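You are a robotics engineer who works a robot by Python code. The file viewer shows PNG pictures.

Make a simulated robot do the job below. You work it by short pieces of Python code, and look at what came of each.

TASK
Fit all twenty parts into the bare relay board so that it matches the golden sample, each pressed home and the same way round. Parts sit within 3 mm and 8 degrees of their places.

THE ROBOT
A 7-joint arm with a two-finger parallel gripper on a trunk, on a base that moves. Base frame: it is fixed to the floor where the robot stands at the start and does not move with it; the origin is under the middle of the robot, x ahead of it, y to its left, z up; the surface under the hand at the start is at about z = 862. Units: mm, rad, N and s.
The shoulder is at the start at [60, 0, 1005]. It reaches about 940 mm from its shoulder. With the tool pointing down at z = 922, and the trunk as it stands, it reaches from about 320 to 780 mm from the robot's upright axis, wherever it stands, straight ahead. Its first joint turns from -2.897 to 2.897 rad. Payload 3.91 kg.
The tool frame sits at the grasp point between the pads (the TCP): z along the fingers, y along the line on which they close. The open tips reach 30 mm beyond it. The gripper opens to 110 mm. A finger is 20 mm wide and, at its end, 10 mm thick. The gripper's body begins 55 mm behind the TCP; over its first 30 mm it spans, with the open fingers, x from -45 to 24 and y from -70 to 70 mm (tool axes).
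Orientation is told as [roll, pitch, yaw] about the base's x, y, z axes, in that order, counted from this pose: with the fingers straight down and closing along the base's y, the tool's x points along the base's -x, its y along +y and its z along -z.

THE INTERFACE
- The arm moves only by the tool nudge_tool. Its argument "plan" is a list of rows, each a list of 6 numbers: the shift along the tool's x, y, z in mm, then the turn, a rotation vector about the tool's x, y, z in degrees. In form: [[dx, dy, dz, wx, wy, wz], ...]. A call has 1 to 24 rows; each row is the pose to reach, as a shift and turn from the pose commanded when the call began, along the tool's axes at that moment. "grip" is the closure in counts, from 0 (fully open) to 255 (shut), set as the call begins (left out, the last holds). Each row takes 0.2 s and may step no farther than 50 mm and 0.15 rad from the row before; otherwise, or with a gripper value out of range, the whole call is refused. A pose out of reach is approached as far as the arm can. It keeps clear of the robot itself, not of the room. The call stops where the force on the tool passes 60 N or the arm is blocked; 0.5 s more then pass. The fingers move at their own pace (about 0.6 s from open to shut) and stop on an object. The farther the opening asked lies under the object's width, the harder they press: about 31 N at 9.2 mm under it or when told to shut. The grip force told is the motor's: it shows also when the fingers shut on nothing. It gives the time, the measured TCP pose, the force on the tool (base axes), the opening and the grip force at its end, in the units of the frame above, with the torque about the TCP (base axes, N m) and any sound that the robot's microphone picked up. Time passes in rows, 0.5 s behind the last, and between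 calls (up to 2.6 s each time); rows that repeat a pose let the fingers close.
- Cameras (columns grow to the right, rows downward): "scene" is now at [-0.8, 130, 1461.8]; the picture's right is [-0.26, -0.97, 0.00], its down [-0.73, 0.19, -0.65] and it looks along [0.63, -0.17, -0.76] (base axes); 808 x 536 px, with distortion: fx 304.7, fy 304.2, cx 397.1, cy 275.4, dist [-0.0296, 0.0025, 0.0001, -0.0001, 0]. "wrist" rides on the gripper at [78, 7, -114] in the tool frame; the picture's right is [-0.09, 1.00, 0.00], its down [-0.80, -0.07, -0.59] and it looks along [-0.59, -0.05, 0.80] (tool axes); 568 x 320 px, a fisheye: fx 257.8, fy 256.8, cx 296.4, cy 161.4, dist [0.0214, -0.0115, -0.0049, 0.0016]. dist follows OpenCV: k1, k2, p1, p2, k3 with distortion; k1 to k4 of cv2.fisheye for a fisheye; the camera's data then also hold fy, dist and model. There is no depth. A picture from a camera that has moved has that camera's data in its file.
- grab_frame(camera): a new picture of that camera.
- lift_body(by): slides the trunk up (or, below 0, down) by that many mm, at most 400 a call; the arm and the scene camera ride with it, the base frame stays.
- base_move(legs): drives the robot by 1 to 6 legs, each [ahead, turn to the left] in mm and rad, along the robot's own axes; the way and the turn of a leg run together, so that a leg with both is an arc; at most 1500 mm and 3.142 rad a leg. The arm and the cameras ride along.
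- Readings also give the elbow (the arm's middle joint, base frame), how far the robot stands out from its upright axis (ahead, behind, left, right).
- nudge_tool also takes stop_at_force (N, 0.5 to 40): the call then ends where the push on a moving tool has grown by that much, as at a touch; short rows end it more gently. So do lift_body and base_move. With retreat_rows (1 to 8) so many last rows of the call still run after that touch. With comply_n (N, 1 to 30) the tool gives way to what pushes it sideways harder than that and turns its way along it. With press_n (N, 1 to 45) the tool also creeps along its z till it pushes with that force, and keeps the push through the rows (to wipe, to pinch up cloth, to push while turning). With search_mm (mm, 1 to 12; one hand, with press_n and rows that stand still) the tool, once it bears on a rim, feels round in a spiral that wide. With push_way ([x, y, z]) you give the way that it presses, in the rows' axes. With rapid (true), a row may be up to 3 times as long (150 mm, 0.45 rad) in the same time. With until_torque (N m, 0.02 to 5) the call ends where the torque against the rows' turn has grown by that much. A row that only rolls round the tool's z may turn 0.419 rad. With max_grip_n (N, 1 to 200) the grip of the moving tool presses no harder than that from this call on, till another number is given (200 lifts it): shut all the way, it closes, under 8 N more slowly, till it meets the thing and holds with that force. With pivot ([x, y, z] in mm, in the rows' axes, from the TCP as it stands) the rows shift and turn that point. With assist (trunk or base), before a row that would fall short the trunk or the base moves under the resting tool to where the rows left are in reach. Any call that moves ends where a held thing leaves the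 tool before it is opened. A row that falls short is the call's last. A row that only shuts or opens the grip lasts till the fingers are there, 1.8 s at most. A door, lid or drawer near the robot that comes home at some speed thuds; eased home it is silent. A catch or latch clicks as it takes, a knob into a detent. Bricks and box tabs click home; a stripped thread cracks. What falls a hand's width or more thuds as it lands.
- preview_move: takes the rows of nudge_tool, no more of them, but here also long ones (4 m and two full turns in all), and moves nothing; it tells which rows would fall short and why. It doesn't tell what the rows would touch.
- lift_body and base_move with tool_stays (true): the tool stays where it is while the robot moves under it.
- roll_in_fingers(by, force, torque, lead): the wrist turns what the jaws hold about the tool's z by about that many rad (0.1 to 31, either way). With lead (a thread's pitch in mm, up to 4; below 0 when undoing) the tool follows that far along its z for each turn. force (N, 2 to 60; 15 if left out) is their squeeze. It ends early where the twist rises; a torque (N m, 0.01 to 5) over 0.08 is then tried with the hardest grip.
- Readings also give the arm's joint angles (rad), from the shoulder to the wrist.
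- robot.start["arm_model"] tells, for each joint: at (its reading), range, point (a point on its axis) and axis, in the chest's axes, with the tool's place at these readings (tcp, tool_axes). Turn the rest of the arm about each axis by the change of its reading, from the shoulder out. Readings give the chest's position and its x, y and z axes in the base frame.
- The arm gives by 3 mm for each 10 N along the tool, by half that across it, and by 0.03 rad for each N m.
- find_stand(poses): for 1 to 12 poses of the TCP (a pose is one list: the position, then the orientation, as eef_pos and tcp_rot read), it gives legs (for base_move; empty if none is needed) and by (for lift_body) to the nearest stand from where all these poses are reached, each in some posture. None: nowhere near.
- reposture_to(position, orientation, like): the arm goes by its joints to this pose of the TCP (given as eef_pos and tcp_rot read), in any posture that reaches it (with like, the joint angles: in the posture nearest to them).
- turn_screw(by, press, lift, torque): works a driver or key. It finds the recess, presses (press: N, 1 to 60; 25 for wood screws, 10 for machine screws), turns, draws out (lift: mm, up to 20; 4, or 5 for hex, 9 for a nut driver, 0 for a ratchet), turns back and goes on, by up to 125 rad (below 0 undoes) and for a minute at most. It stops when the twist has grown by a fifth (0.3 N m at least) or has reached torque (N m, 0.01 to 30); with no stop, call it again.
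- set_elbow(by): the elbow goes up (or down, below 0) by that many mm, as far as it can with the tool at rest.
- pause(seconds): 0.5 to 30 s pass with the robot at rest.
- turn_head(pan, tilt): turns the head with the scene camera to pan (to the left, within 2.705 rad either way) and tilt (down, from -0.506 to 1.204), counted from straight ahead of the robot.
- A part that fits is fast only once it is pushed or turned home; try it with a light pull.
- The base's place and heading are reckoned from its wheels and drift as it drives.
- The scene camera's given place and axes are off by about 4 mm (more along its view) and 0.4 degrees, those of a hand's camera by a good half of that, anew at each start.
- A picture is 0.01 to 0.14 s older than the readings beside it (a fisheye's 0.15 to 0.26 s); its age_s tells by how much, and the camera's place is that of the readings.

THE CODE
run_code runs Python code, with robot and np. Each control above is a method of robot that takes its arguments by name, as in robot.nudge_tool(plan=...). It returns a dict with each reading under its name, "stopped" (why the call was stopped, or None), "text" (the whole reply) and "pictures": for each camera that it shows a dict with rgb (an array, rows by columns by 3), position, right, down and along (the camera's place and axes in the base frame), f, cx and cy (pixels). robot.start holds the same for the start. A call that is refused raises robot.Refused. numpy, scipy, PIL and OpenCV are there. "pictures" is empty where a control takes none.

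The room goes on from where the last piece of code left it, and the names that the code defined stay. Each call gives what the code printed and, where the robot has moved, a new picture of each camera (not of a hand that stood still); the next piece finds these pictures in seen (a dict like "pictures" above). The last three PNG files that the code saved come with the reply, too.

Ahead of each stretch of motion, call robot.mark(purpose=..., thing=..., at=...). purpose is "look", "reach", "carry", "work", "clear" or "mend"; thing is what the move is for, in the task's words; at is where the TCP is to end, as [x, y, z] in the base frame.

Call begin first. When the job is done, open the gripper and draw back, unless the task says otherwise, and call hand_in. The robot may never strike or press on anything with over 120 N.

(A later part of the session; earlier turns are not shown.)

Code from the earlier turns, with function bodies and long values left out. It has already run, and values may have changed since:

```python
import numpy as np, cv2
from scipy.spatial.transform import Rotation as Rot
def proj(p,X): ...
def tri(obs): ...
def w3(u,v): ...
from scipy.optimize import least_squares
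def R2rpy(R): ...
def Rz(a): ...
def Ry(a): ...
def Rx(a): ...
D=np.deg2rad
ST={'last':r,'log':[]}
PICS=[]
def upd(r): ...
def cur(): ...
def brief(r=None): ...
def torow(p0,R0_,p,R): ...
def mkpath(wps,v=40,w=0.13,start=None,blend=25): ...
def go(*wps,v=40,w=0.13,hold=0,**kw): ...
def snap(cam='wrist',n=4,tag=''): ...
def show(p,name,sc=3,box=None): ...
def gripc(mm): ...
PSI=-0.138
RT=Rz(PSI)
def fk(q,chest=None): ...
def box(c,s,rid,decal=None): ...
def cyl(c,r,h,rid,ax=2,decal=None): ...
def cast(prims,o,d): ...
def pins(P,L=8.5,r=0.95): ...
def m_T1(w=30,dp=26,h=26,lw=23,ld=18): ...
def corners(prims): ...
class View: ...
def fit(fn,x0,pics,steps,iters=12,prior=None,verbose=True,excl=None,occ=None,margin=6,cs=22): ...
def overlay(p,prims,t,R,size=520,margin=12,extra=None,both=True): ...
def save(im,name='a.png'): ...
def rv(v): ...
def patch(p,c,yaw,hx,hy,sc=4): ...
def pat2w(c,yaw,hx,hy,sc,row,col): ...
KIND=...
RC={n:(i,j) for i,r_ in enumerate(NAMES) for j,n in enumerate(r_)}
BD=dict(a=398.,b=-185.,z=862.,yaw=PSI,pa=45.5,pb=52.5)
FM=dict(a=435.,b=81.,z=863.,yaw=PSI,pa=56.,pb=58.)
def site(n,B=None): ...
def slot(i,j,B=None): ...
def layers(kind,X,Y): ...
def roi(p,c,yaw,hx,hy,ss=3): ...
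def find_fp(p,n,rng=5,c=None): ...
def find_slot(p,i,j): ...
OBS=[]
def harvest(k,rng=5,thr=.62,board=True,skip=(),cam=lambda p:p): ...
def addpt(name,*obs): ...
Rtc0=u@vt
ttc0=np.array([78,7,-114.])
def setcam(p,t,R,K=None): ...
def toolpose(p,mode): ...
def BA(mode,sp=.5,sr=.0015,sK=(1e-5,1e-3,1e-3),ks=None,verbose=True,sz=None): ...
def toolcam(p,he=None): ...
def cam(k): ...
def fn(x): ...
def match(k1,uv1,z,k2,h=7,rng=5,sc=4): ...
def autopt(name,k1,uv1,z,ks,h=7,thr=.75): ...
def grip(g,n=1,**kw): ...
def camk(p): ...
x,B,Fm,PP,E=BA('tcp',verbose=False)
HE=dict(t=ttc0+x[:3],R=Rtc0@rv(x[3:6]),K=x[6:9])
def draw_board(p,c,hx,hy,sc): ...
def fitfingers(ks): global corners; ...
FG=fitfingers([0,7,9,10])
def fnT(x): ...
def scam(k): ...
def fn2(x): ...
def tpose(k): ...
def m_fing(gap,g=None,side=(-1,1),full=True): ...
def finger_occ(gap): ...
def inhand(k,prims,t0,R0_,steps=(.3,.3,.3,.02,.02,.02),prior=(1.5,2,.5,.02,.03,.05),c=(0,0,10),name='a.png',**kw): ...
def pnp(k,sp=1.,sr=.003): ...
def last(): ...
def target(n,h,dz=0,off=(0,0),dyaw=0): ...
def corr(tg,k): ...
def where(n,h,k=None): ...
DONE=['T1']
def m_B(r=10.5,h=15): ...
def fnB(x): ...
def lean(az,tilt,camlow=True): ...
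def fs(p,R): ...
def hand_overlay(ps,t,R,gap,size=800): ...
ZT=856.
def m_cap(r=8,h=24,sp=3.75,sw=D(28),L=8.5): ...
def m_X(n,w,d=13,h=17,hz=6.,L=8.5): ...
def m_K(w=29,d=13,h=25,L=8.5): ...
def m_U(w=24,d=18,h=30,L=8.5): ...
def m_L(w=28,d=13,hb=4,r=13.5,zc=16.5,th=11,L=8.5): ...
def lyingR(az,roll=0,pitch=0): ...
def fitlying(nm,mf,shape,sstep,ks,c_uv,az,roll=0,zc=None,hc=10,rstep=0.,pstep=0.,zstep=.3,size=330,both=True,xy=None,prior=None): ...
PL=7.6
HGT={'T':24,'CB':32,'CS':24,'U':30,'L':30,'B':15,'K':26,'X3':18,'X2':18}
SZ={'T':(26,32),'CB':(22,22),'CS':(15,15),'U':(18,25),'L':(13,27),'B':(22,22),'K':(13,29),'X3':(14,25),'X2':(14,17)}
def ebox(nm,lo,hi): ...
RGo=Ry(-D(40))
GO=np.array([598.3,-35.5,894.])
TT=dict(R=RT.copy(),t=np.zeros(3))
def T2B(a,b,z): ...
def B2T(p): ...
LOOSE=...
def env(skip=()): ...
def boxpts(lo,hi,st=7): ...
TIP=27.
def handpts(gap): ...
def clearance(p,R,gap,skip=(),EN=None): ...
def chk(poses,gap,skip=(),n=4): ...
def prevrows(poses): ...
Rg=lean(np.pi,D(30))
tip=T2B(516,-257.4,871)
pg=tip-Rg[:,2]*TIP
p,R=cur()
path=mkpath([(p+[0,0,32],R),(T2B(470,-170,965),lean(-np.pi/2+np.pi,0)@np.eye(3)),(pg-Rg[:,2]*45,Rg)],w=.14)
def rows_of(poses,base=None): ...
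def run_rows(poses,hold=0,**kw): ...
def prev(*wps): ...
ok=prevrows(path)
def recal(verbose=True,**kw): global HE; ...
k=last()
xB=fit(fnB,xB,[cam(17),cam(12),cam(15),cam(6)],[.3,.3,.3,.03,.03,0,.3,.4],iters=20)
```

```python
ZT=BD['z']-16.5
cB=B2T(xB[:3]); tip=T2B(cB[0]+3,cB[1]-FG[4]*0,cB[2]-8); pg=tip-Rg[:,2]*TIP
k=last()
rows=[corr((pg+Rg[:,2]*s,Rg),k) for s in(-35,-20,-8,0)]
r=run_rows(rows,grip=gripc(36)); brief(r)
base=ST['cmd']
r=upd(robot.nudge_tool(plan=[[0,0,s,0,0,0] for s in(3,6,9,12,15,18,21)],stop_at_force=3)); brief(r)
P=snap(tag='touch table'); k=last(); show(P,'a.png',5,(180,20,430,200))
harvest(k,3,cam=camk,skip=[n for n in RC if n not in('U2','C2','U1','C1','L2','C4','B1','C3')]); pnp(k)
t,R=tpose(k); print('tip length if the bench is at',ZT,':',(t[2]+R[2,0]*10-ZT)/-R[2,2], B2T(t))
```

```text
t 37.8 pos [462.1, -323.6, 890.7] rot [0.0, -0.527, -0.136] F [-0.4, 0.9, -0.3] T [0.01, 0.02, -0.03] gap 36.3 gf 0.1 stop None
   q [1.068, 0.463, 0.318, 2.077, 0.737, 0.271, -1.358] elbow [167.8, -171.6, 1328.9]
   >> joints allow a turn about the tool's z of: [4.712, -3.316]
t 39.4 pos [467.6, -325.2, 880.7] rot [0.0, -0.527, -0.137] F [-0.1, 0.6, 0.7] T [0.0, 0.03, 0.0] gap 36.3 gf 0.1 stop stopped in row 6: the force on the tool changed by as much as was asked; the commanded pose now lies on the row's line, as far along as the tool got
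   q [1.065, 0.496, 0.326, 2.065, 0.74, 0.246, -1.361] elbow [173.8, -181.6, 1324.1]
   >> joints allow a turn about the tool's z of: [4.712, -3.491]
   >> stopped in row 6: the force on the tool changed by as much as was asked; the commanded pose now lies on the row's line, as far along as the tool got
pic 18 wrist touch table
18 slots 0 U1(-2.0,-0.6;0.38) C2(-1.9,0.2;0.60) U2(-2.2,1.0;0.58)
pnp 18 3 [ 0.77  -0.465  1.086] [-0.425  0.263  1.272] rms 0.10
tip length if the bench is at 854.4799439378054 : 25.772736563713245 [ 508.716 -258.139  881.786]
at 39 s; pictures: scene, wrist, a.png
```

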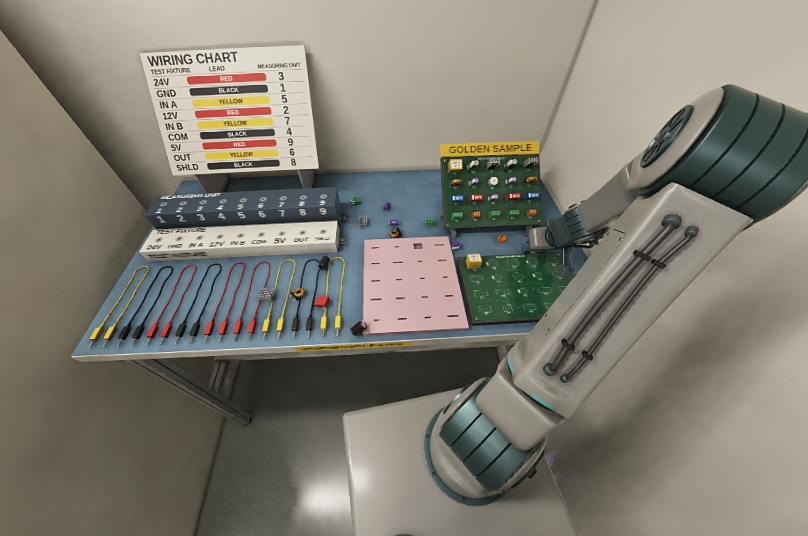

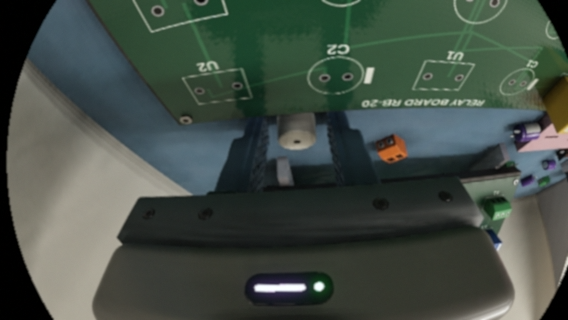

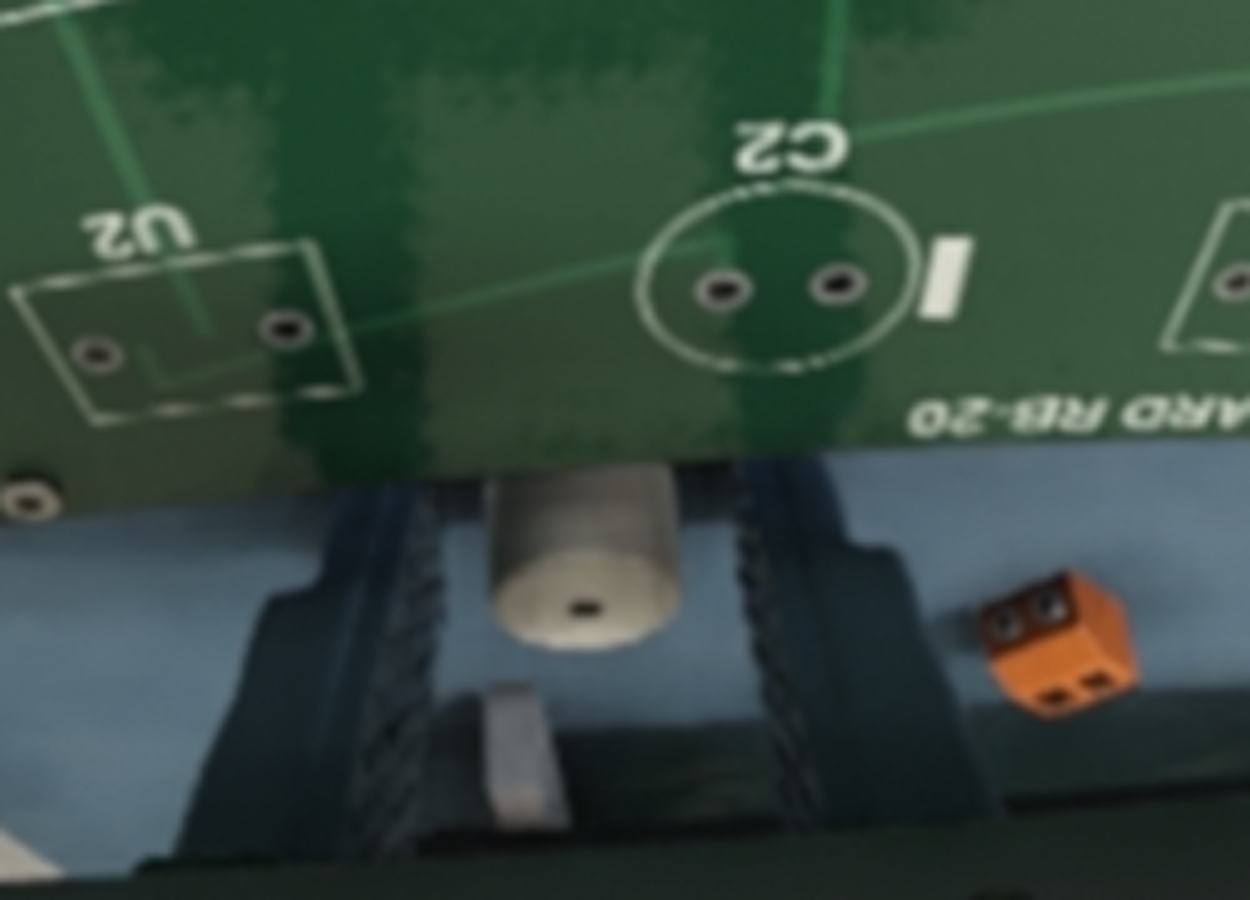

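```python
TIP=25.7
PP=recal(False); ZT=BD['z']-16.5
FG=fitfingers([0,7,9,10])
r=upd(robot.nudge_tool(plan=[[0,0,-7,0,0,0],[0,0,-12,0,0,0]])); brief(r)
P=snap(tag='buzzer open'); k0=last(); harvest(k0,3,cam=camk,skip=[n for n in RC if n not in('U2','C2','U1','C1')]); pnp(k0)
xB=fit(fnB,xB,[cam(k0),cam(17),cam(12),cam(15)],[.3,.3,.3,.03,.03,0,.3,0],iters=20)
grip(255)
p,R=cur()
if 18<ST['last']['finger_gap']<24:
    s=site('B1'); tg=p+(s-xB[:3])*[1,1,0]+[0,0,35]
    robot.mark(purpose='carry',thing='buzzer B1',at=list(tg-[0,0,27]))
    go((p+[0,0,28],R),(tg,R),v=35)
    P=snap(tag='buzzer held',n=6); show(P,'a.png',7,(220,60,380,180))
```

```text
x [25.05   0.632 17.24   0.655  0.063  8.641] 
sd [0.185 0.127 0.226 0.069 0.016 0.036] cost 13.7 it 14
t 40.2 pos [461.8, -325.5, 892.1] rot [0.0, -0.527, -0.137] F [-0.2, -0.4, 0.8] T [-0.01, 0.0, -0.01] gap 36.3 gf 0.0 stop None
   q [1.07, 0.464, 0.318, 2.073, 0.731, 0.272, -1.353] elbow [169.2, -171.8, 1328.6]
   >> joints allow a turn about the tool's z of: [4.712, -3.316]
pic 19 wrist buzzer open
19 slots 1 C1(1.0,1.8;0.42) U1(0.9,0.9;0.23) C2(0.9,0.0;0.37) U2(0.7,-0.7;0.41)
pnp 19 5 [ 0.594  0.145 -1.253] [-0.852 -0.413  0.954] rms 0.11
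x [ 472.395 -325.804  876.714   -0.019   -0.023    0.      11.057   14.055] 
sd [0.03  0.034 0.033 0.004 0.004 0.    0.029 0.   ] cost 47.0 it 4
t 40.8 pos [461.3, -325.3, 890.8] rot [0.0, -0.527, -0.137] F [-0.38, -0.07, 0.31] T [-0.01, 0.02, 0.0] gap 20.2 gf 31.2 stop None
   q [1.072, 0.464, 0.319, 2.077, 0.733, 0.271, -1.354] elbow [166.4, -171.3, 1327.4]
   >> joints allow a turn about the tool's z of: [4.712, -3.316]
t 42.4 pos [382.7, -239.8, 927.6] rot [0.0, -0.527, -0.137] F [-0.4, -0.1, -0.1] T [0.0, 0.0, -0.03] gap 20.2 gf 31.2 stop None
   q [1.25, 0.159, 0.478, 2.414, 0.988, 0.288, -1.573] elbow [107.2, -83.7, 1378.2]
   >> joints allow a turn about the tool's z of: [4.712, -3.665]
pic 20 wrist buzzer held
at 42 s; pictures: scene, wrist, a.png
```

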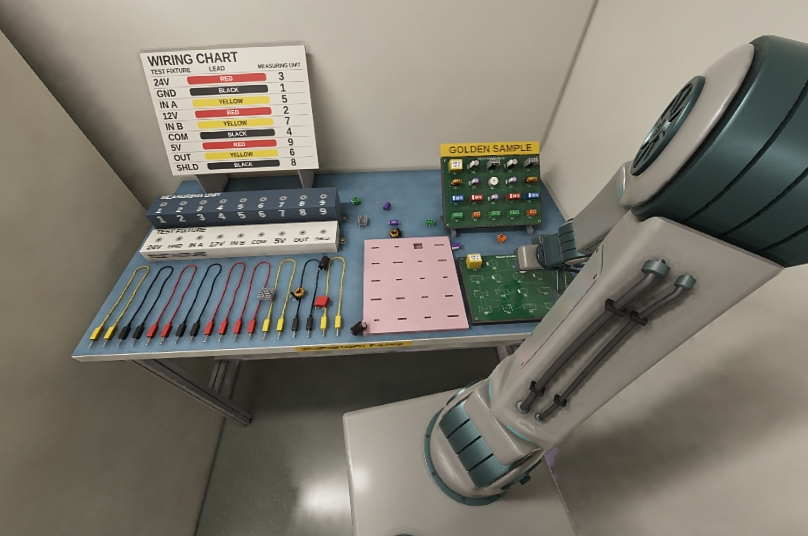

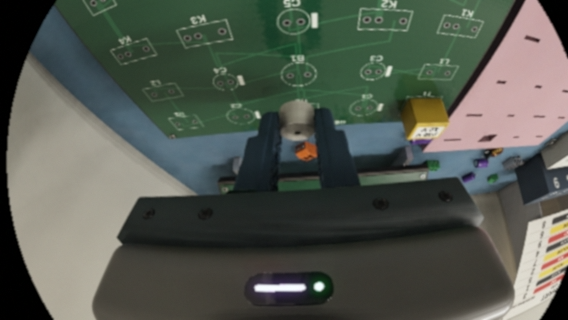

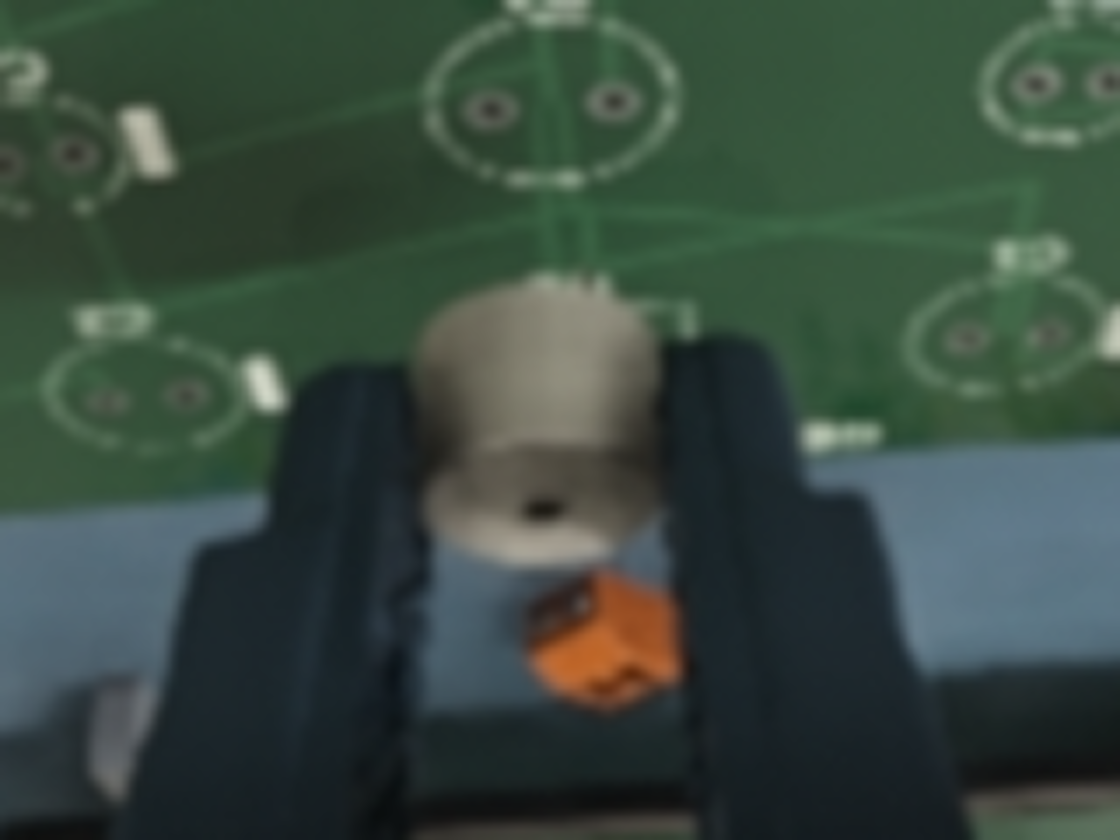

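```python
k=last(); harvest(k,3,cam=camk,skip=DONE+['U1']); pnp(k)
prB,t,R=fnB(xB); tt,Rt=tpose(k0); t0=Rt.T@(t-tt); Rh=Rt.T@R@Rz(PSI); print(t0,Rh)
hB=inhand(k,[m_B(11,14.2)[0]],t0,Rh,steps=(.3,.3,.3,.02,.02,0),prior=(1,2,1,.02,.03,.05),c=(0,0,7),name=None)
def enh(p,box,sc,lo=None,hi=None):
    a=p['rgb'][box[1]:box[3],box[0]:box[2]].astype(np.float32); lo=np.percentile(a,1) if lo is None else lo; hi=np.percentile(a,97) if hi is None else hi
    a=cv2.resize(a,None,fx=sc,fy=sc,interpolation=cv2.INTER_CUBIC); return (np.clip((a-lo)/(hi-lo),0,1)**.8*255).astype(np.uint8)
P=snap(n=12,tag='buzzer held'); E[last()]=E[k]
im=enh(P,(272,86,322,122),22)
for yaw in range(0,360,15):
    q=hB[0]+hB[1]@Rz(D(yaw))@[0,6,-7.6]; uv=(proj(toolcam(P),q)-[272,86]+.5)*22
    cv2.circle(im,tuple(uv.astype(int)),2,(255,0,0),-1)
    if yaw%45==0: cv2.putText(im,str(yaw),tuple(uv.astype(int)+[4,-4]),0,.4,(255,255,0),1)
save(im)
save(overlay(toolcam(P),[m_B(11,14.2)[0]],*hB),'b.png')
```

```text
20 slots 9 
pnp 20 9 [ 3.172 -3.558  0.585] [-0.278 -1.24   0.177] rms 0.13
[ 5.27   0.716 29.546] [[-0.876  0.006 -0.482]
 [-0.002  1.     0.015]
 [ 0.482  0.014 -0.876]]
x [ 1.593  0.231 -0.308  0.016  0.079  0.   ] 
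sd [0.304 0.126 0.586 0.013 0.017 0.   ] cost 86.6 it 11
in hand t [ 7.338  0.849 28.95 ] axes [-0.836 -0.01   0.549  0.007  1.     0.03  -0.549  0.029 -0.835]
pic 21 wrist buzzer held
at 42 s; pictures: a.png, b.png
```

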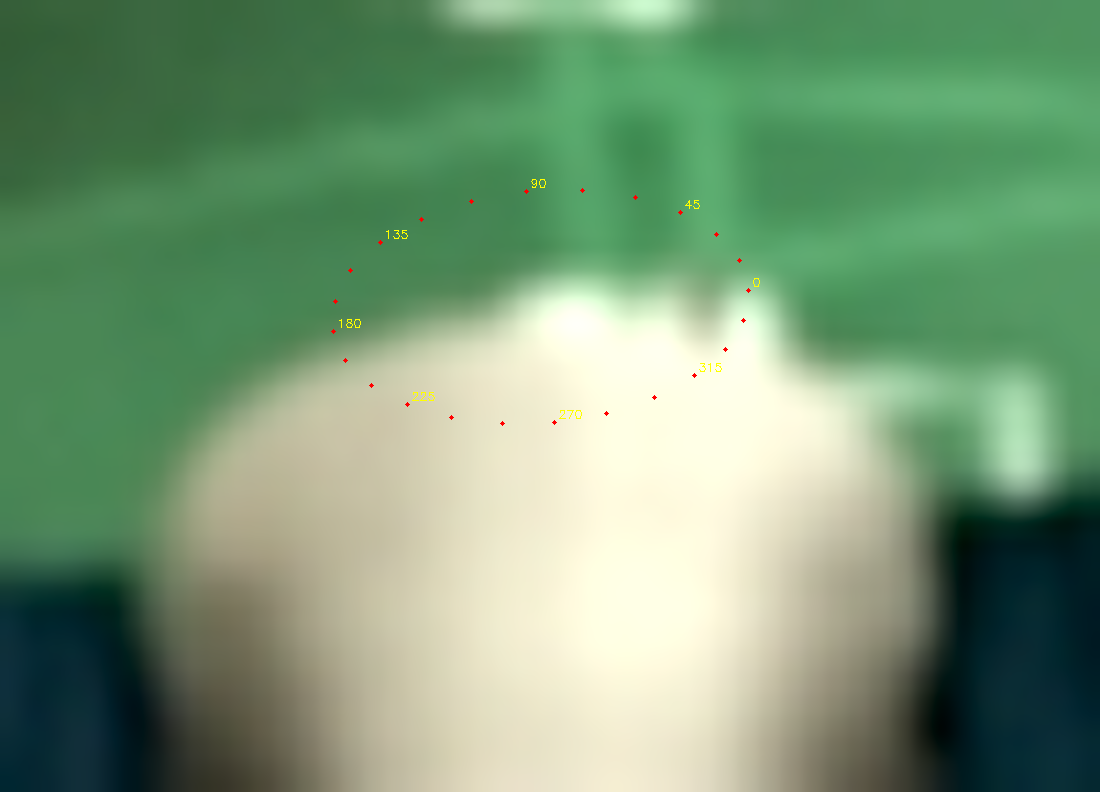

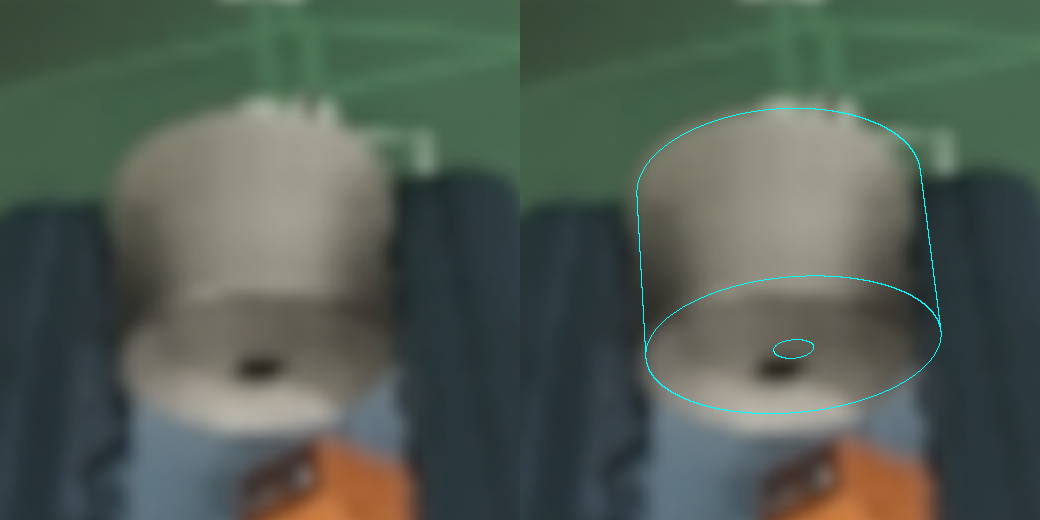

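```python
k=last(); E.pop(k); harvest(k,7,cam=camk,skip=DONE+['U1']); pnp(k,sp=3,sr=.01)
for kk in(19,20,21):
    t,R=toolpose(PICS[kk],'cam'); print(t-PICS[kk]['tcp'],Rot.from_matrix(R@PICS[kk]['R'].T).as_rotvec()*1e3)
print(ST['cmd'][0],cur()[0], fk(np.array(ST['last']['joint angles']))[0], ST['last']['robot x, y, heading'],ST['last']['chest position'])
save(draw_board(cam(k),site('B1'),90,135,5))
```

```text
21 slots 9 C1(-5.5,2.9;0.47) C2(-5.8,3.8;0.41) U2(-6.3,5.1;0.47) L1(-5.0,2.9;0.31) C3(-5.2,3.3;0.49) B1(-5.1,3.6;0.51) C4(-5.5,4.3;0.56) L2(-5.9,5.0;0.34) K1(-4.3,3.2;0.44) K2(-4.5,3.7;0.54) C5(-4.6,3.9;0.60) K3(-4.9,4.2;0.56) K4(-5.2,5.0;0.54)
pnp 21 22 [ 3.282 -4.174  1.099] [-1.933 -2.547  2.902] rms 0.16
[-0.753 -1.208 -0.028] [-1.758  0.549  2.188]
[-0.921 -0.467  0.642] [0.175 0.413 3.214]
[-0.921 -0.467  0.642] [0.175 0.413 3.214]
[ 383.911 -241.659  925.8  ] [ 382.7 -239.8  927.6] [ 381.93  -241.398  926.395] [-0.9, 1.3, -0.003] [0.1, -0.9, 1003.8]
at 42 s; pictures: a.png
```

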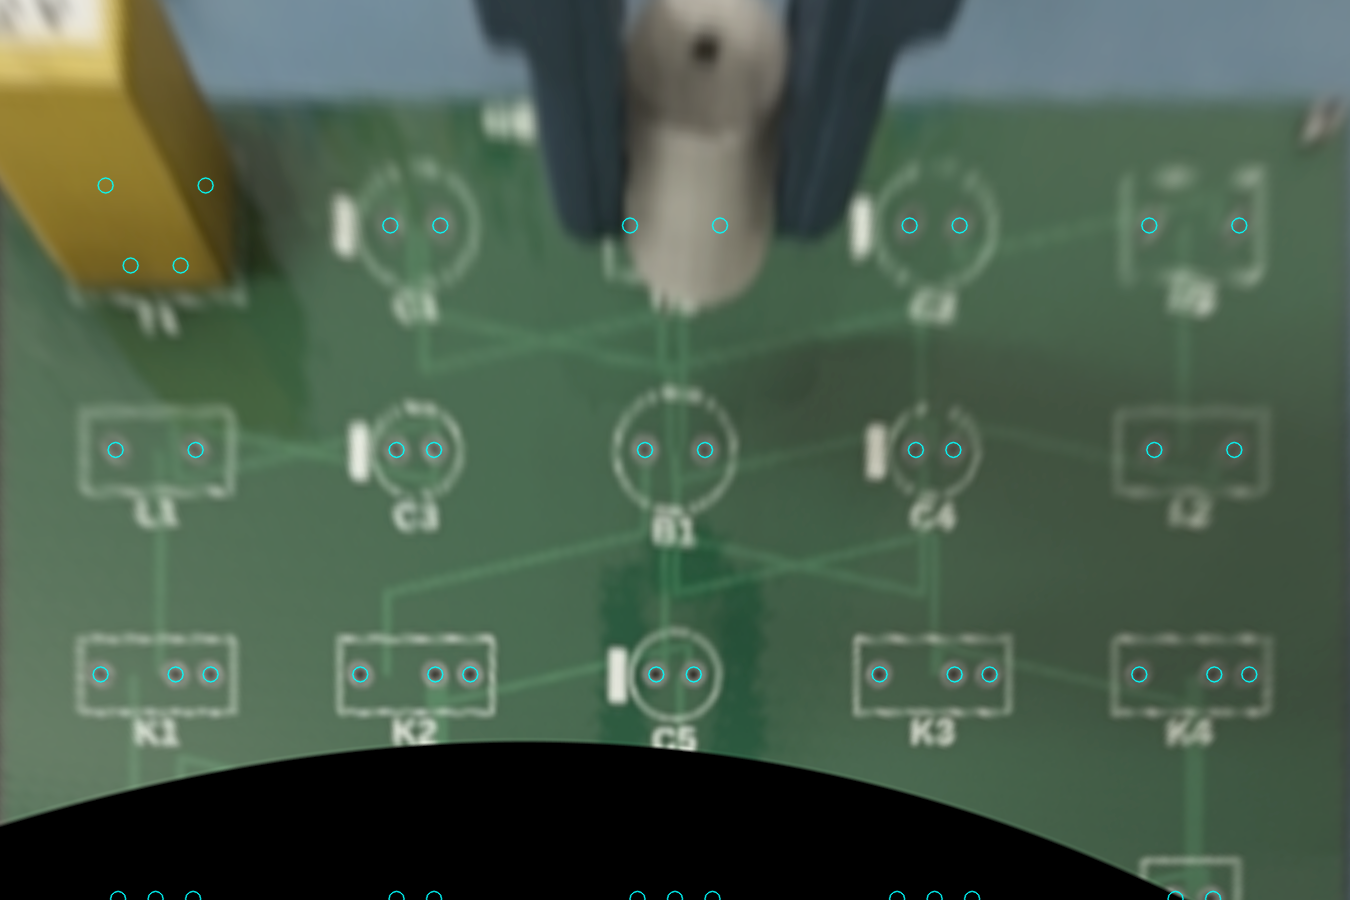

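```python
def basis(s,prims,t,R,keys=None):
    ID,SH,dep=cast(prims,R.T@(s.p['position']-t),s.d@R)
    if s.occ is not None:
        m=s.occ[1]<dep; ID=np.where(m,s.occ[0],ID); SH=np.where(m[:,None],0,SH)
    if keys is None: keys=[(k,bool(np.abs(SH[ID==k]).sum()>0),(ID==k).sum()/s.ss**2>60) for k in np.unique(ID) if k>0]
    fg=s.dn(ID>0); cols=list(((1-fg)[:,None]*s.poly).T)
    cols.append((1-fg)*s.dn(ID>0,3.0))
    for k,sh,big in keys:
        m=ID==k; a=s.dn(m); cols.append(a)
        if sh: cols+= [s.dn(m*SH[:,0]),s.dn(m*SH[:,1])]
        if big: cols+=[a*s.poly[:,1],a*s.poly[:,2]]
    return np.array(cols).T,keys,fg
View.basis=basis
STALE={2,6,17,19,20,21}
import inspect
def BA(mode='tcp',sp=.6,sr=.0015,sK=(1e-5,1e-3,1e-3),ks=None,verbose=True):
    ks=ks or sorted({o[0] for o in OBS}); ob=[o for o in OBS if o[0] in ks]; names=sorted({o[2] for o in ob if o[1]=='p'})
    X0=[tri([(PICS[o[0]],o[3]) for o in ob if o[2]==n])[0] for n in names]
    keys=['a','b','z','yaw','pa','pb']
    x0=np.r_[np.zeros(9),[BD[k] for k in keys],[FM[k] for k in keys],np.zeros(6*len(ks)),np.ravel(X0)]
    sig=np.array([.25 if o[1]=='b' else .35 if o[1]=='f' else .6 for o in ob]);UV=np.array([o[3] for o in ob]);KK=np.array([o[0] for o in ob])
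    SG=np.array([[3.]*3+[.012]*3 if k in STALE else [sp]*3+[sr]*3 for k in ks])
    ty=np.array([o[1] for o in ob]); G=np.array([[1.5-RC[o[2]][0],2-RC[o[2]][1],0] if o[1]=='b' else [2-o[2][0],1.5-o[2][1],0] if o[1]=='f' else [0,0,0] for o in ob]); pi=np.array([names.index(o[2]) for o in ob if o[1]=='p'],int)
    def f(x,full=False):
        B=dict(zip(keys,x[9:15]));Fm=dict(zip(keys,x[15:21]));e=x[21:21+6*len(ks)].reshape(-1,6);PPa=x[21+6*len(ks):].reshape(-1,3)
        X=np.zeros((len(ob),3))
        for c,Q in(('b',B),('f',Fm)): X[ty==c]=T2B(Q['a'],Q['b'],Q['z'])+(G[ty==c]*[Q['pa'],Q['pb'],0])@Rz(Q['yaw']).T
        X[ty=='p']=PPa[pi]
        res=np.zeros((len(ob),2));Rh=Rtc0@rv(x[3:6]);Re=Rot.from_rotvec(e[:,3:]).as_matrix()
        for i,k in enumerate(ks):
            t,R=toolpose(PICS[k],mode);t=t+e[i,:3];R=Re[i]@R
            res[KK==k]=proj(setcam(PICS[k],t+R@(ttc0+x[:3]),R@Rh,x[6:9]),X[KK==k])-UV[KK==k]
        if full: return res,e,B,Fm,dict(zip(names,PPa))
        z=res/sig[:,None]; z=z/(1+(z**2).sum(1,keepdims=True)/9)**.25
        return np.r_[z.ravel(),x[:3]/2.5,x[3:6]/.005,x[6:9]/np.array(sK),(e/SG).ravel(),(x[13:15]-[45,52])/.02,(x[19:21]-[56,58])/.05]
    o=least_squares(f,x0,x_scale='jac');x=o.x;res,e,B,Fm,PP=f(x,True)
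    sd=np.sqrt(np.diag(np.linalg.pinv(o.jac.T@o.jac)))
    if verbose:
        print(mode,'cost %.1f'%o.cost,'he',x[:3],x[3:6]*1e3,'sd',sd[:3],sd[3:6]*1e3,'K',x[6:9])
        print(' board',x[9:15],sd[9:12],' foam',x[15:21])
        if verbose>1:
            for i,k in enumerate(ks): print('  ',k,e[i,:3],e[i,3:]*1e3,'rms %.2f'%np.sqrt((res[KK==k]**2).mean()),(KK==k).sum())
    return x,B,Fm,PP,dict(zip(ks,e))
OBS[:]=[o for o in OBS if o[0]!=20]
PP=recal(2); ZT=BD['z']-16.5
FG=fitfingers([0,7,9,10])
xB=fit(fnB,xB,[cam(k0),cam(17),cam(12),cam(15)],[.3,.3,.3,.03,.03,0,.3,.3],iters=20)
prB,t,R=fnB(xB); tt,Rt=tpose(k0); t0=Rt.T@(t-tt); Rh=Rt.T@R@Rz(PSI); print(t0,Rh)
hB=inhand(21,[prB[0]],t0,Rh,steps=(.3,.3,.3,.02,.02,0),prior=(1,2,.5,.02,.02,.05),c=(0,0,7))
```

```text
tcp cost 72.6 he [-2.761 -0.309  0.814] [ 0.624 -1.856 -1.962] sd [0.359 0.323 1.391] [1.222 1.133 1.281] K [ 0.  0. -0.]
 board [ 402.732 -185.571  866.565   -0.143   44.992   52.005] [0.383 0.265 1.379]  foam [437.748  81.374 862.323  -0.144  55.978  58.005]
   0 [0.387 0.382 0.838] [ 0.743 -0.408  0.211] rms 0.26 36
   2 [-0.282 -0.159  0.421] [-5.475  2.105  0.266] rms 0.09 4
   6 [ 2.031 -0.187 -0.817] [ -5.338 -10.676  -1.759] rms 0.17 34
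   7 [-0.229 -0.138 -0.472] [-0.211  0.052 -0.052] rms 0.12 8
   9 [ 0.033  0.713 -0.239] [ 0.655  0.292 -0.15 ] rms 0.15 15
   10 [-0.077 -0.215  0.181] [-0.048 -0.154  0.482] rms 0.10 12
   12 [ 0.026 -0.717  0.113] [ 0.097 -0.782  0.229] rms 0.12 18
   13 [-0.559 -0.354  0.028] [-0.799  0.666 -0.735] rms 0.11 18
   14 [ 0.574  0.277 -0.935] [ 0.174 -0.642  0.303] rms 0.10 18
   15 [-0.205  0.494  0.066] [ 0.894  0.517 -0.365] rms 0.12 19
   17 [-1.333  0.557  0.591] [-2.263 -5.64  -9.042] rms 0.26 7
   18 [-0.072 -0.293  0.444] [0.016 0.107 0.221] rms 0.10 3
   19 [ 0.161  0.173 -1.636] [ 0.067 -1.206  0.8  ] rms 0.07 5
   21 [ 2.487 -4.125  0.802] [-1.748 -3.654  1.905] rms 0.15 22
x [28.83   1.518 16.571  0.7    0.035  8.883] 
sd [0.182 0.103 0.14  0.064 0.018 0.042] cost 16.2 it 14
x [ 473.397 -326.265  873.067   -0.002   -0.011    0.      10.987   15.757] 
sd [0.031 0.035 0.035 0.004 0.004 0.    0.029 0.153] cost 34.9 it 11
[ 6.664  0.6   34.495] [[-0.869 -0.001 -0.495]
 [-0.002  1.     0.001]
 [ 0.495  0.002 -0.869]]
x [ 0.227  0.512 -0.94  -0.021  0.049  0.   ] 
sd [0.194 0.103 0.351 0.01  0.009 0.   ] cost 67.5 it 11
in hand t [ 7.187  1.24  33.376] axes [-0.844  0.009  0.537 -0.001  1.    -0.019 -0.537 -0.017 -0.844]
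at 42 s; pictures: a.png
```

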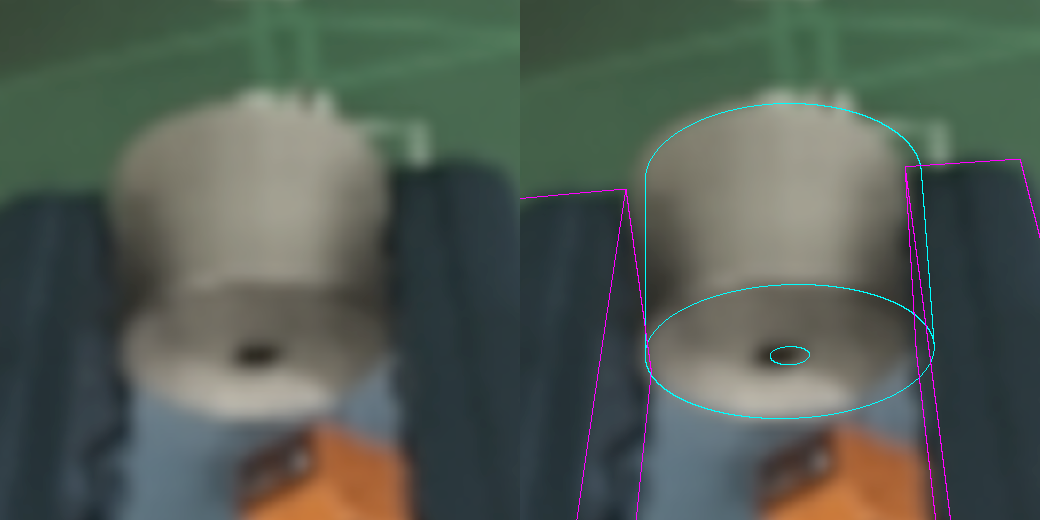

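```python
TIP=30.; ZT=850.
GO=B2T(PP['gscrew']); print(GO)
LOOSE={k:(v[0]+.5,v[1],v[2]-5,v[3]) for k,v in LOOSE.items() if k!='buzzer'}
def handpts(gap):
    g=gap/2+.3; P={}
    P['finger']=np.vstack([np.vstack([boxpts([-10,g,6],[10,g+10,TIP],4),boxpts([-10,g,-55],[10,g+17,6],6)])*[1,s,1] for s in(1,-1)])
    P['body']=np.vstack([boxpts([-45,-70,-85],[24,70,-55],10),boxpts([-45,-56,-108],[30,56,-85],12)])
    P['cam']=np.vstack([boxpts([66,-9,-140],[100,23,-104],8),boxpts([30,-5,-138],[70,18,-118],10)])
    an=np.linspace(0,2*np.pi,20,endpoint=False)
    P['wrist']=np.array([[r*np.cos(a),r*np.sin(a),z] for r,z in((40,-110),(40,-135),(50,-160),(62,-185),(62,-210),(55,-240),(30,-262)) for a in an])
    return P
def seat(t,R,kind,c):
    """what closing the pads does: centre the part and square it to the pads"""
    c=np.array(c,float); pc=t+R@c; y=np.array([0,1.,0])
    if kind=='cyl':
        z=R[:,2]; z2=z-y*z[1]; z2/=np.linalg.norm(z2); a,b=z,z2
    else:
        i=np.abs(R[1]).argmax(); a=R[:,i]; b=y*np.sign(a[1])
    v=np.cross(a,b); s=np.linalg.norm(v); Q=rv(v/s*np.arcsin(s)) if s>1e-9 else np.eye(3)
    R=Q@R; pc[1]=0; return pc-R@c,R
hB=seat(t0,Rh,'cyl',(0,0,10))
tg=target('B1',hB,11); k=21
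base=ST['cmd']
r=run_rows(mkpath([(cur()[0]+tg[0]-base[0],tg[1])],v=10),hold=2); brief(r)
P=snap(n=12,tag='buzzer over holes'); k=last(); harvest(k,4,cam=camk,skip=DONE+['B1','U1']); pnp(k); where('B1',hB,k)
def pinring(P,h,rad,box,sc=20,L=None):
    im=enh(P,box,sc); raw=im.copy()
    for yaw in range(0,360,15):
        q=h[0]+h[1]@Rz(D(yaw))@[0,rad,-(L or PL)]; uv=(proj(toolcam(P),q)-box[:2]+.5)*sc
        cv2.circle(im,tuple(uv.astype(int)),2,(255,0,0),-1)
        if yaw%45==0: cv2.putText(im,str(yaw),tuple(uv.astype(int)+[4,-4]),0,.4,(255,255,0),1)
    return im
save(pinring(P,hB,6,(272,86,322,122)))
save(overlay(toolcam(P),[prB[0]],*hB),'b.png')
```

```text
[598.635 -35.649 888.533]
t 43.5 pos [384.5, -240.8, 912.7] rot [0.001, -0.516, -0.135] F [0.0, 0.16, -0.17] T [0.03, 0.0, 0.03] gap 20.2 gf 30.9 stop None
   q [1.262, 0.208, 0.506, 2.417, 1.04, 0.239, -1.634] elbow [111.5, -98.0, 1368.7]
   >> joints allow a turn about the tool's z of: [4.712, -3.665]
pic 22 wrist buzzer over holes
22 slots 9 C1(0.0,-0.2;0.50) C2(0.1,-0.5;0.56) U2(0.6,-0.4;0.41) L1(0.3,-0.2;0.32) C3(0.3,-0.2;0.40) C4(0.5,-0.0;0.48) L2(0.5,-0.2;0.29) K1(0.4,0.1;0.39) K2(0.6,0.2;0.49) C5(0.7,-0.1;0.50) K3(0.6,-0.3;0.47) K4(0.6,-0.4;0.46)
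pnp 22 21 [-0.482  0.097 -0.153] [ 0.548 -3.847  0.203] rms 0.17
B1 base at [-0.402  0.209 12.733] pin tips [-0.382  0.226  4.233] rot deg [ 0.111 -0.139  0.421]
at 44 s; pictures: scene, wrist, a.png, b.png
```

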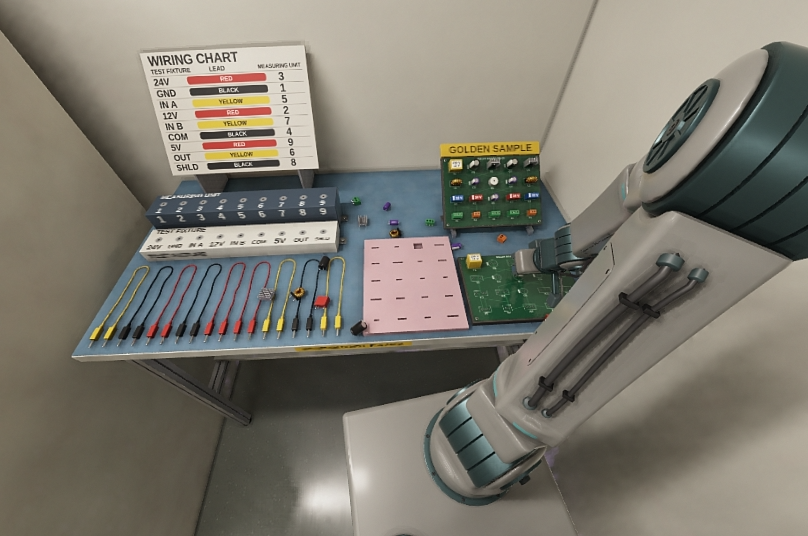

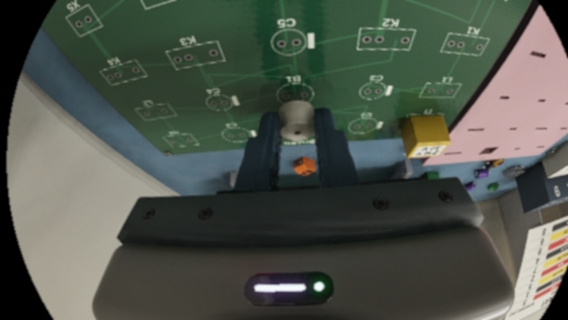

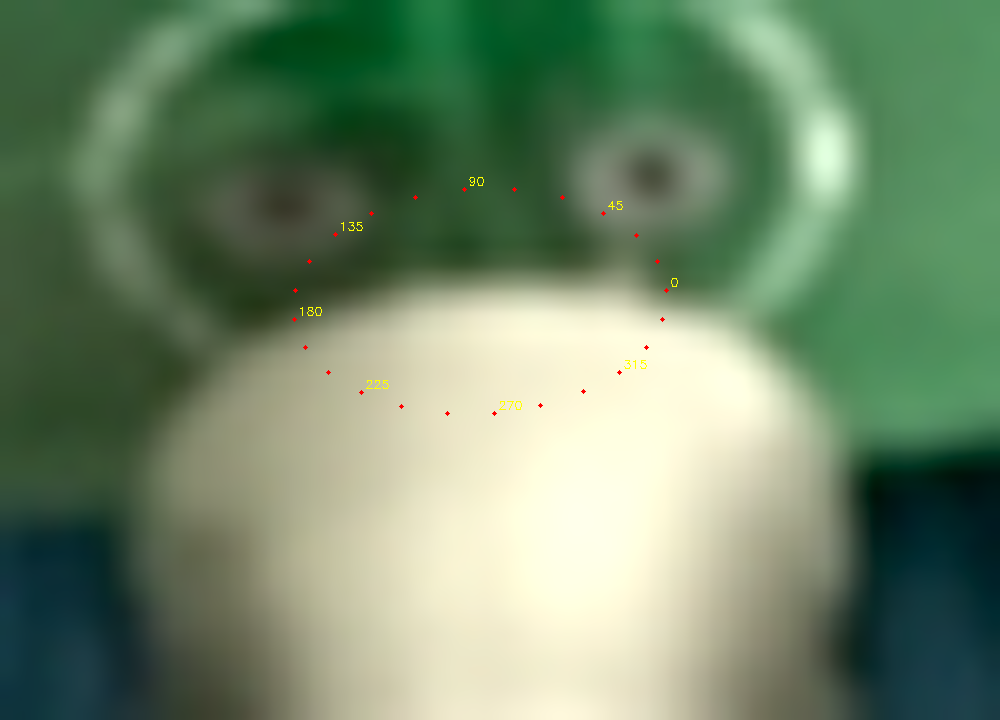

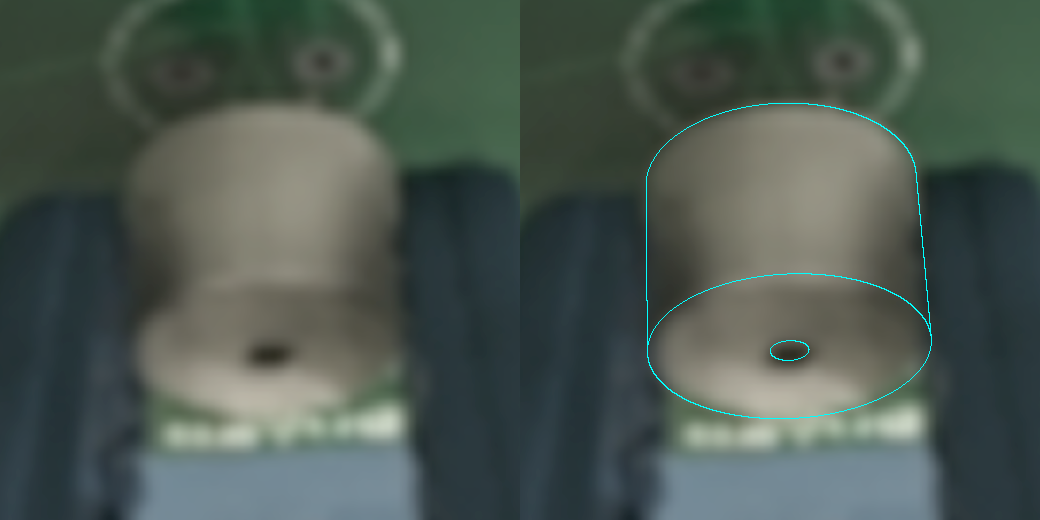

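```python
def where(n,h,k=None):
    p,R=cur(); e=E.get(k,np.zeros(6)); p=p+e[:3];R=rv(e[3:])@R
    Rb=Rz(BD['yaw']); Rp=Rb.T@R@h[1]; t=Rb.T@(p+R@h[0]-site(n))
    print(n,'base at',t,'pin tips',t+Rp@[0,0,-PL],'rot deg',np.rad2deg(Rot.from_matrix(Rp).as_rotvec())); return t,Rp
hB2=(hB[0],hB[1]@Rz(D(38)))
path=[corr(target('B1',hB2,dz,dyaw=D(a)),k) for a,dz in((33,12.7),(26,12.5),(19,12),(12,11.5),(5,11),(0,10.5))]
chk(path,20)
if prevrows(path):
    r=run_rows(path,hold=2); brief(r)
    P=snap(n=12,tag='buzzer turned'); k=last(); harvest(k,4,cam=camk,skip=DONE+['B1']); pnp(k); where('B1',hB2,k)
    im=pinring(P,hB2,6,(272,86,322,122))
    for y in(6,-6):
        uv=(proj(cam(k),site('B1')+Rz(BD['yaw'])@[0,y,0])-[272,86]+.5)*20; cv2.circle(im,tuple(uv.astype(int)),5,(0,255,255),1)
    save(im)
```

```text
clear 6 rows [(12.8, 'finger', 'board', 5), (29.4, 'finger', 'table', 5), (63.5, 'finger', 'T1', 5), (66.0, 'body', 'T1', 5)]
every row is in reach
t 45.8 pos [388.8, -234.3, 910.3] rot [-0.011, -0.512, -0.802] F [-0.33, -0.42, 0.07] T [0.05, 0.02, 0.0] gap 20.2 gf 31.2 stop None
   q [-0.199, 0.227, -0.81, 2.459, 0.864, 0.042, -0.604] elbow [176.2, -5.3, 1369.9]
   >> joints allow a turn about the tool's z of: [4.189, -4.538]
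pic 23 wrist buzzer turned
23 slots 1 C1(0.9,-0.2;0.41) C3(1.1,-0.2;0.44) C4(0.6,-0.7;0.53) L2(0.8,-0.3;0.21) C5(1.1,-0.5;0.50) K3(1.1,-0.6;0.40) K4(0.9,-0.6;0.32) X4(1.1,-0.3;0.25) X5(1.1,-0.4;0.29)
pnp 23 10 [-0.973  0.361 -0.088] [ 0.025 -1.08   0.351] rms 0.19
B1 base at [-0.37   0.203 10.32 ] pin tips [-0.438  0.172  2.721] rot deg [-0.237  0.515 -0.126]
at 46 s; pictures: scene, wrist, a.png
```

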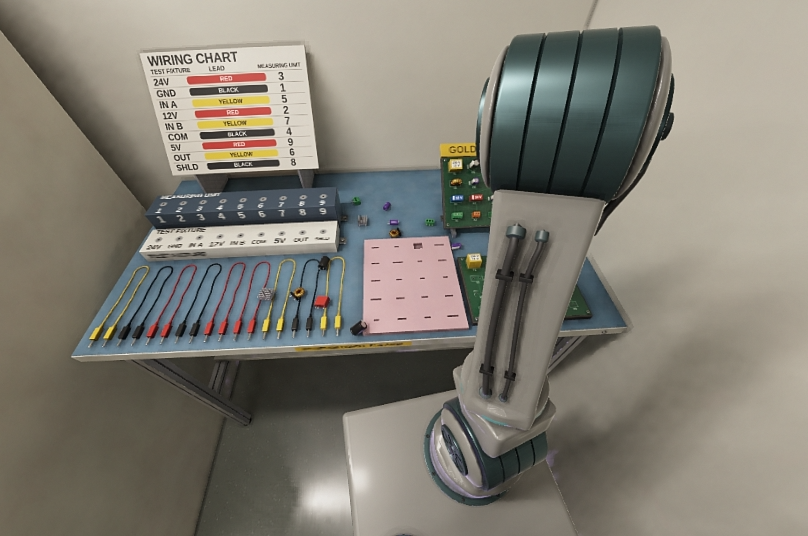

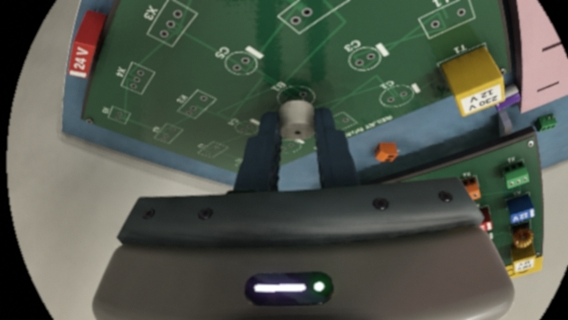

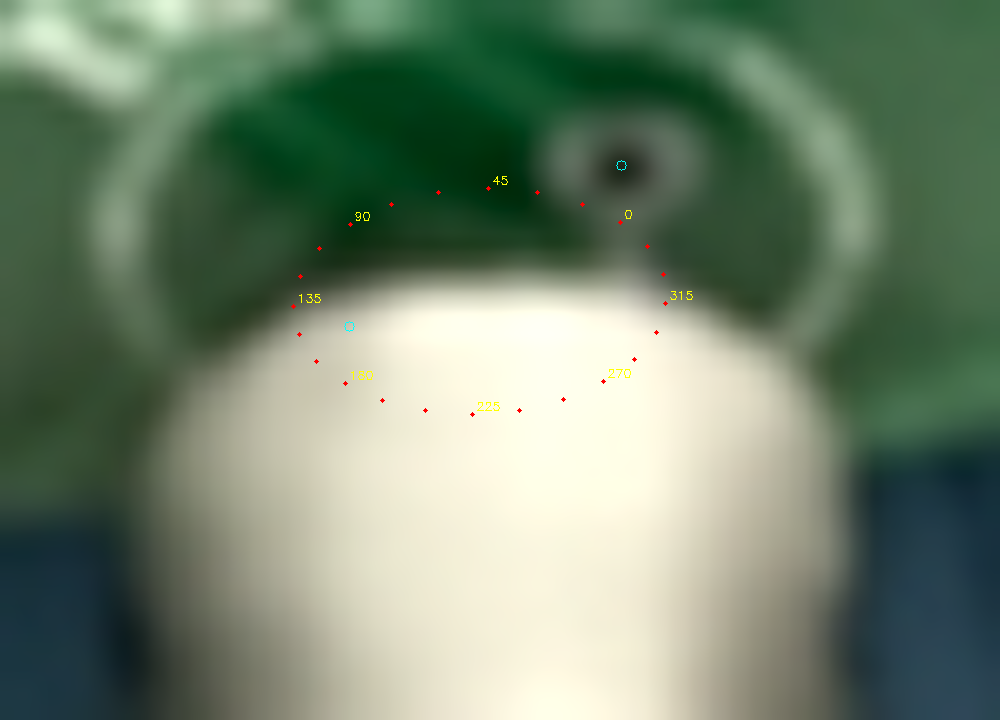

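```python
def insert(n,h,k,force=15,search=2.5,z0=None,off=(0,0)):
    robot.mark(purpose='work',thing='press '+n+' home',at=list(target(n,h,0)[0]))
    z=where(n,h,k)[0][2]
    zs=[z-.5]+list(np.arange(z-2,4.9,-1.5))
    r=run_rows([corr(target(n,h,dz,off),k) for dz in zs],stop_at_force=3); print('  lowered:',r['force'],r['stopped']); where(n,h,k)
    R=cur()[1]
    r=upd(robot.nudge_tool(plan=[[0]*6]*5,press_n=force,search_mm=search,push_way=list(map(float,R.T@[0,0,-1.])))); brief(r)
    P=snap(tag=n+' pressed'); kk=last(); harvest(kk,3.75,cam=camk,skip=DONE+[n]); pnp(kk); t,Rp=where(n,h,kk)
    return 'snap' in r['text'],t
hB3=(hB[0],hB[1]@Rz(D(36)))
ok,t=insert('B1',hB3,k)
save(overlay(toolcam(PICS[-1]),[prB[0]],*hB3))
```

```text
B1 base at [-0.37   0.203 10.32 ] pin tips [-0.438  0.172  2.721] rot deg [-0.246  0.511 -2.126]
  lowered: [0.1, -0.2, 0.2] stopped in row 4: the force on the tool changed by as much as was asked; the commanded pose now lies on the row's line, as far along as the tool got
B1 base at [ 0.02  -1.17   8.041] pin tips [ 0.02  -1.138  0.442] rot deg [ 0.243  0.004 -0.298]
t 50.8 pos [387.6, -233.9, 900.4] rot [0.001, -0.532, -0.752] F [-0.78, 1.09, 7.53] T [-0.02, 0.05, 0.0] gap 19.8 gf 31.4 stop stopped in row 5: it sank and bears again, or is held from two sides; the commanded pose is now the measured one
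   q [0.4, 0.187, -0.188, 2.485, 0.782, -0.075, -0.62] elbow [159.3, -45.1, 1369.9]
   >> joints allow a turn about the tool's z of: [4.189, -4.712]
   >> the tool went since the first touch: [-1.0, 0.2, -5.8]
   >> heard: snap
   >> stopped in row 5: it sank and bears again, or is held from two sides; the commanded pose is now the measured one
pic 24 wrist B1 pressed
24 slots 1 C1(1.2,0.4;0.47) L1(1.2,0.9;0.38) C3(1.2,0.4;0.41) L2(0.1,0.5;0.23) C5(0.9,0.1;0.53) K3(0.7,0.2;0.37) K4(0.3,0.2;0.34) X4(0.7,0.3;0.26) X5(0.4,0.7;0.28)
pnp 24 10 [-0.648 -0.433 -0.352] [-2.605 -1.067  1.509] rms 0.17
B1 base at [-0.035  0.007  0.405] pin tips [ 0.072 -0.069 -7.194] rot deg [-0.586 -0.796  1.145]
at 51 s; pictures: scene, wrist, a.png
```

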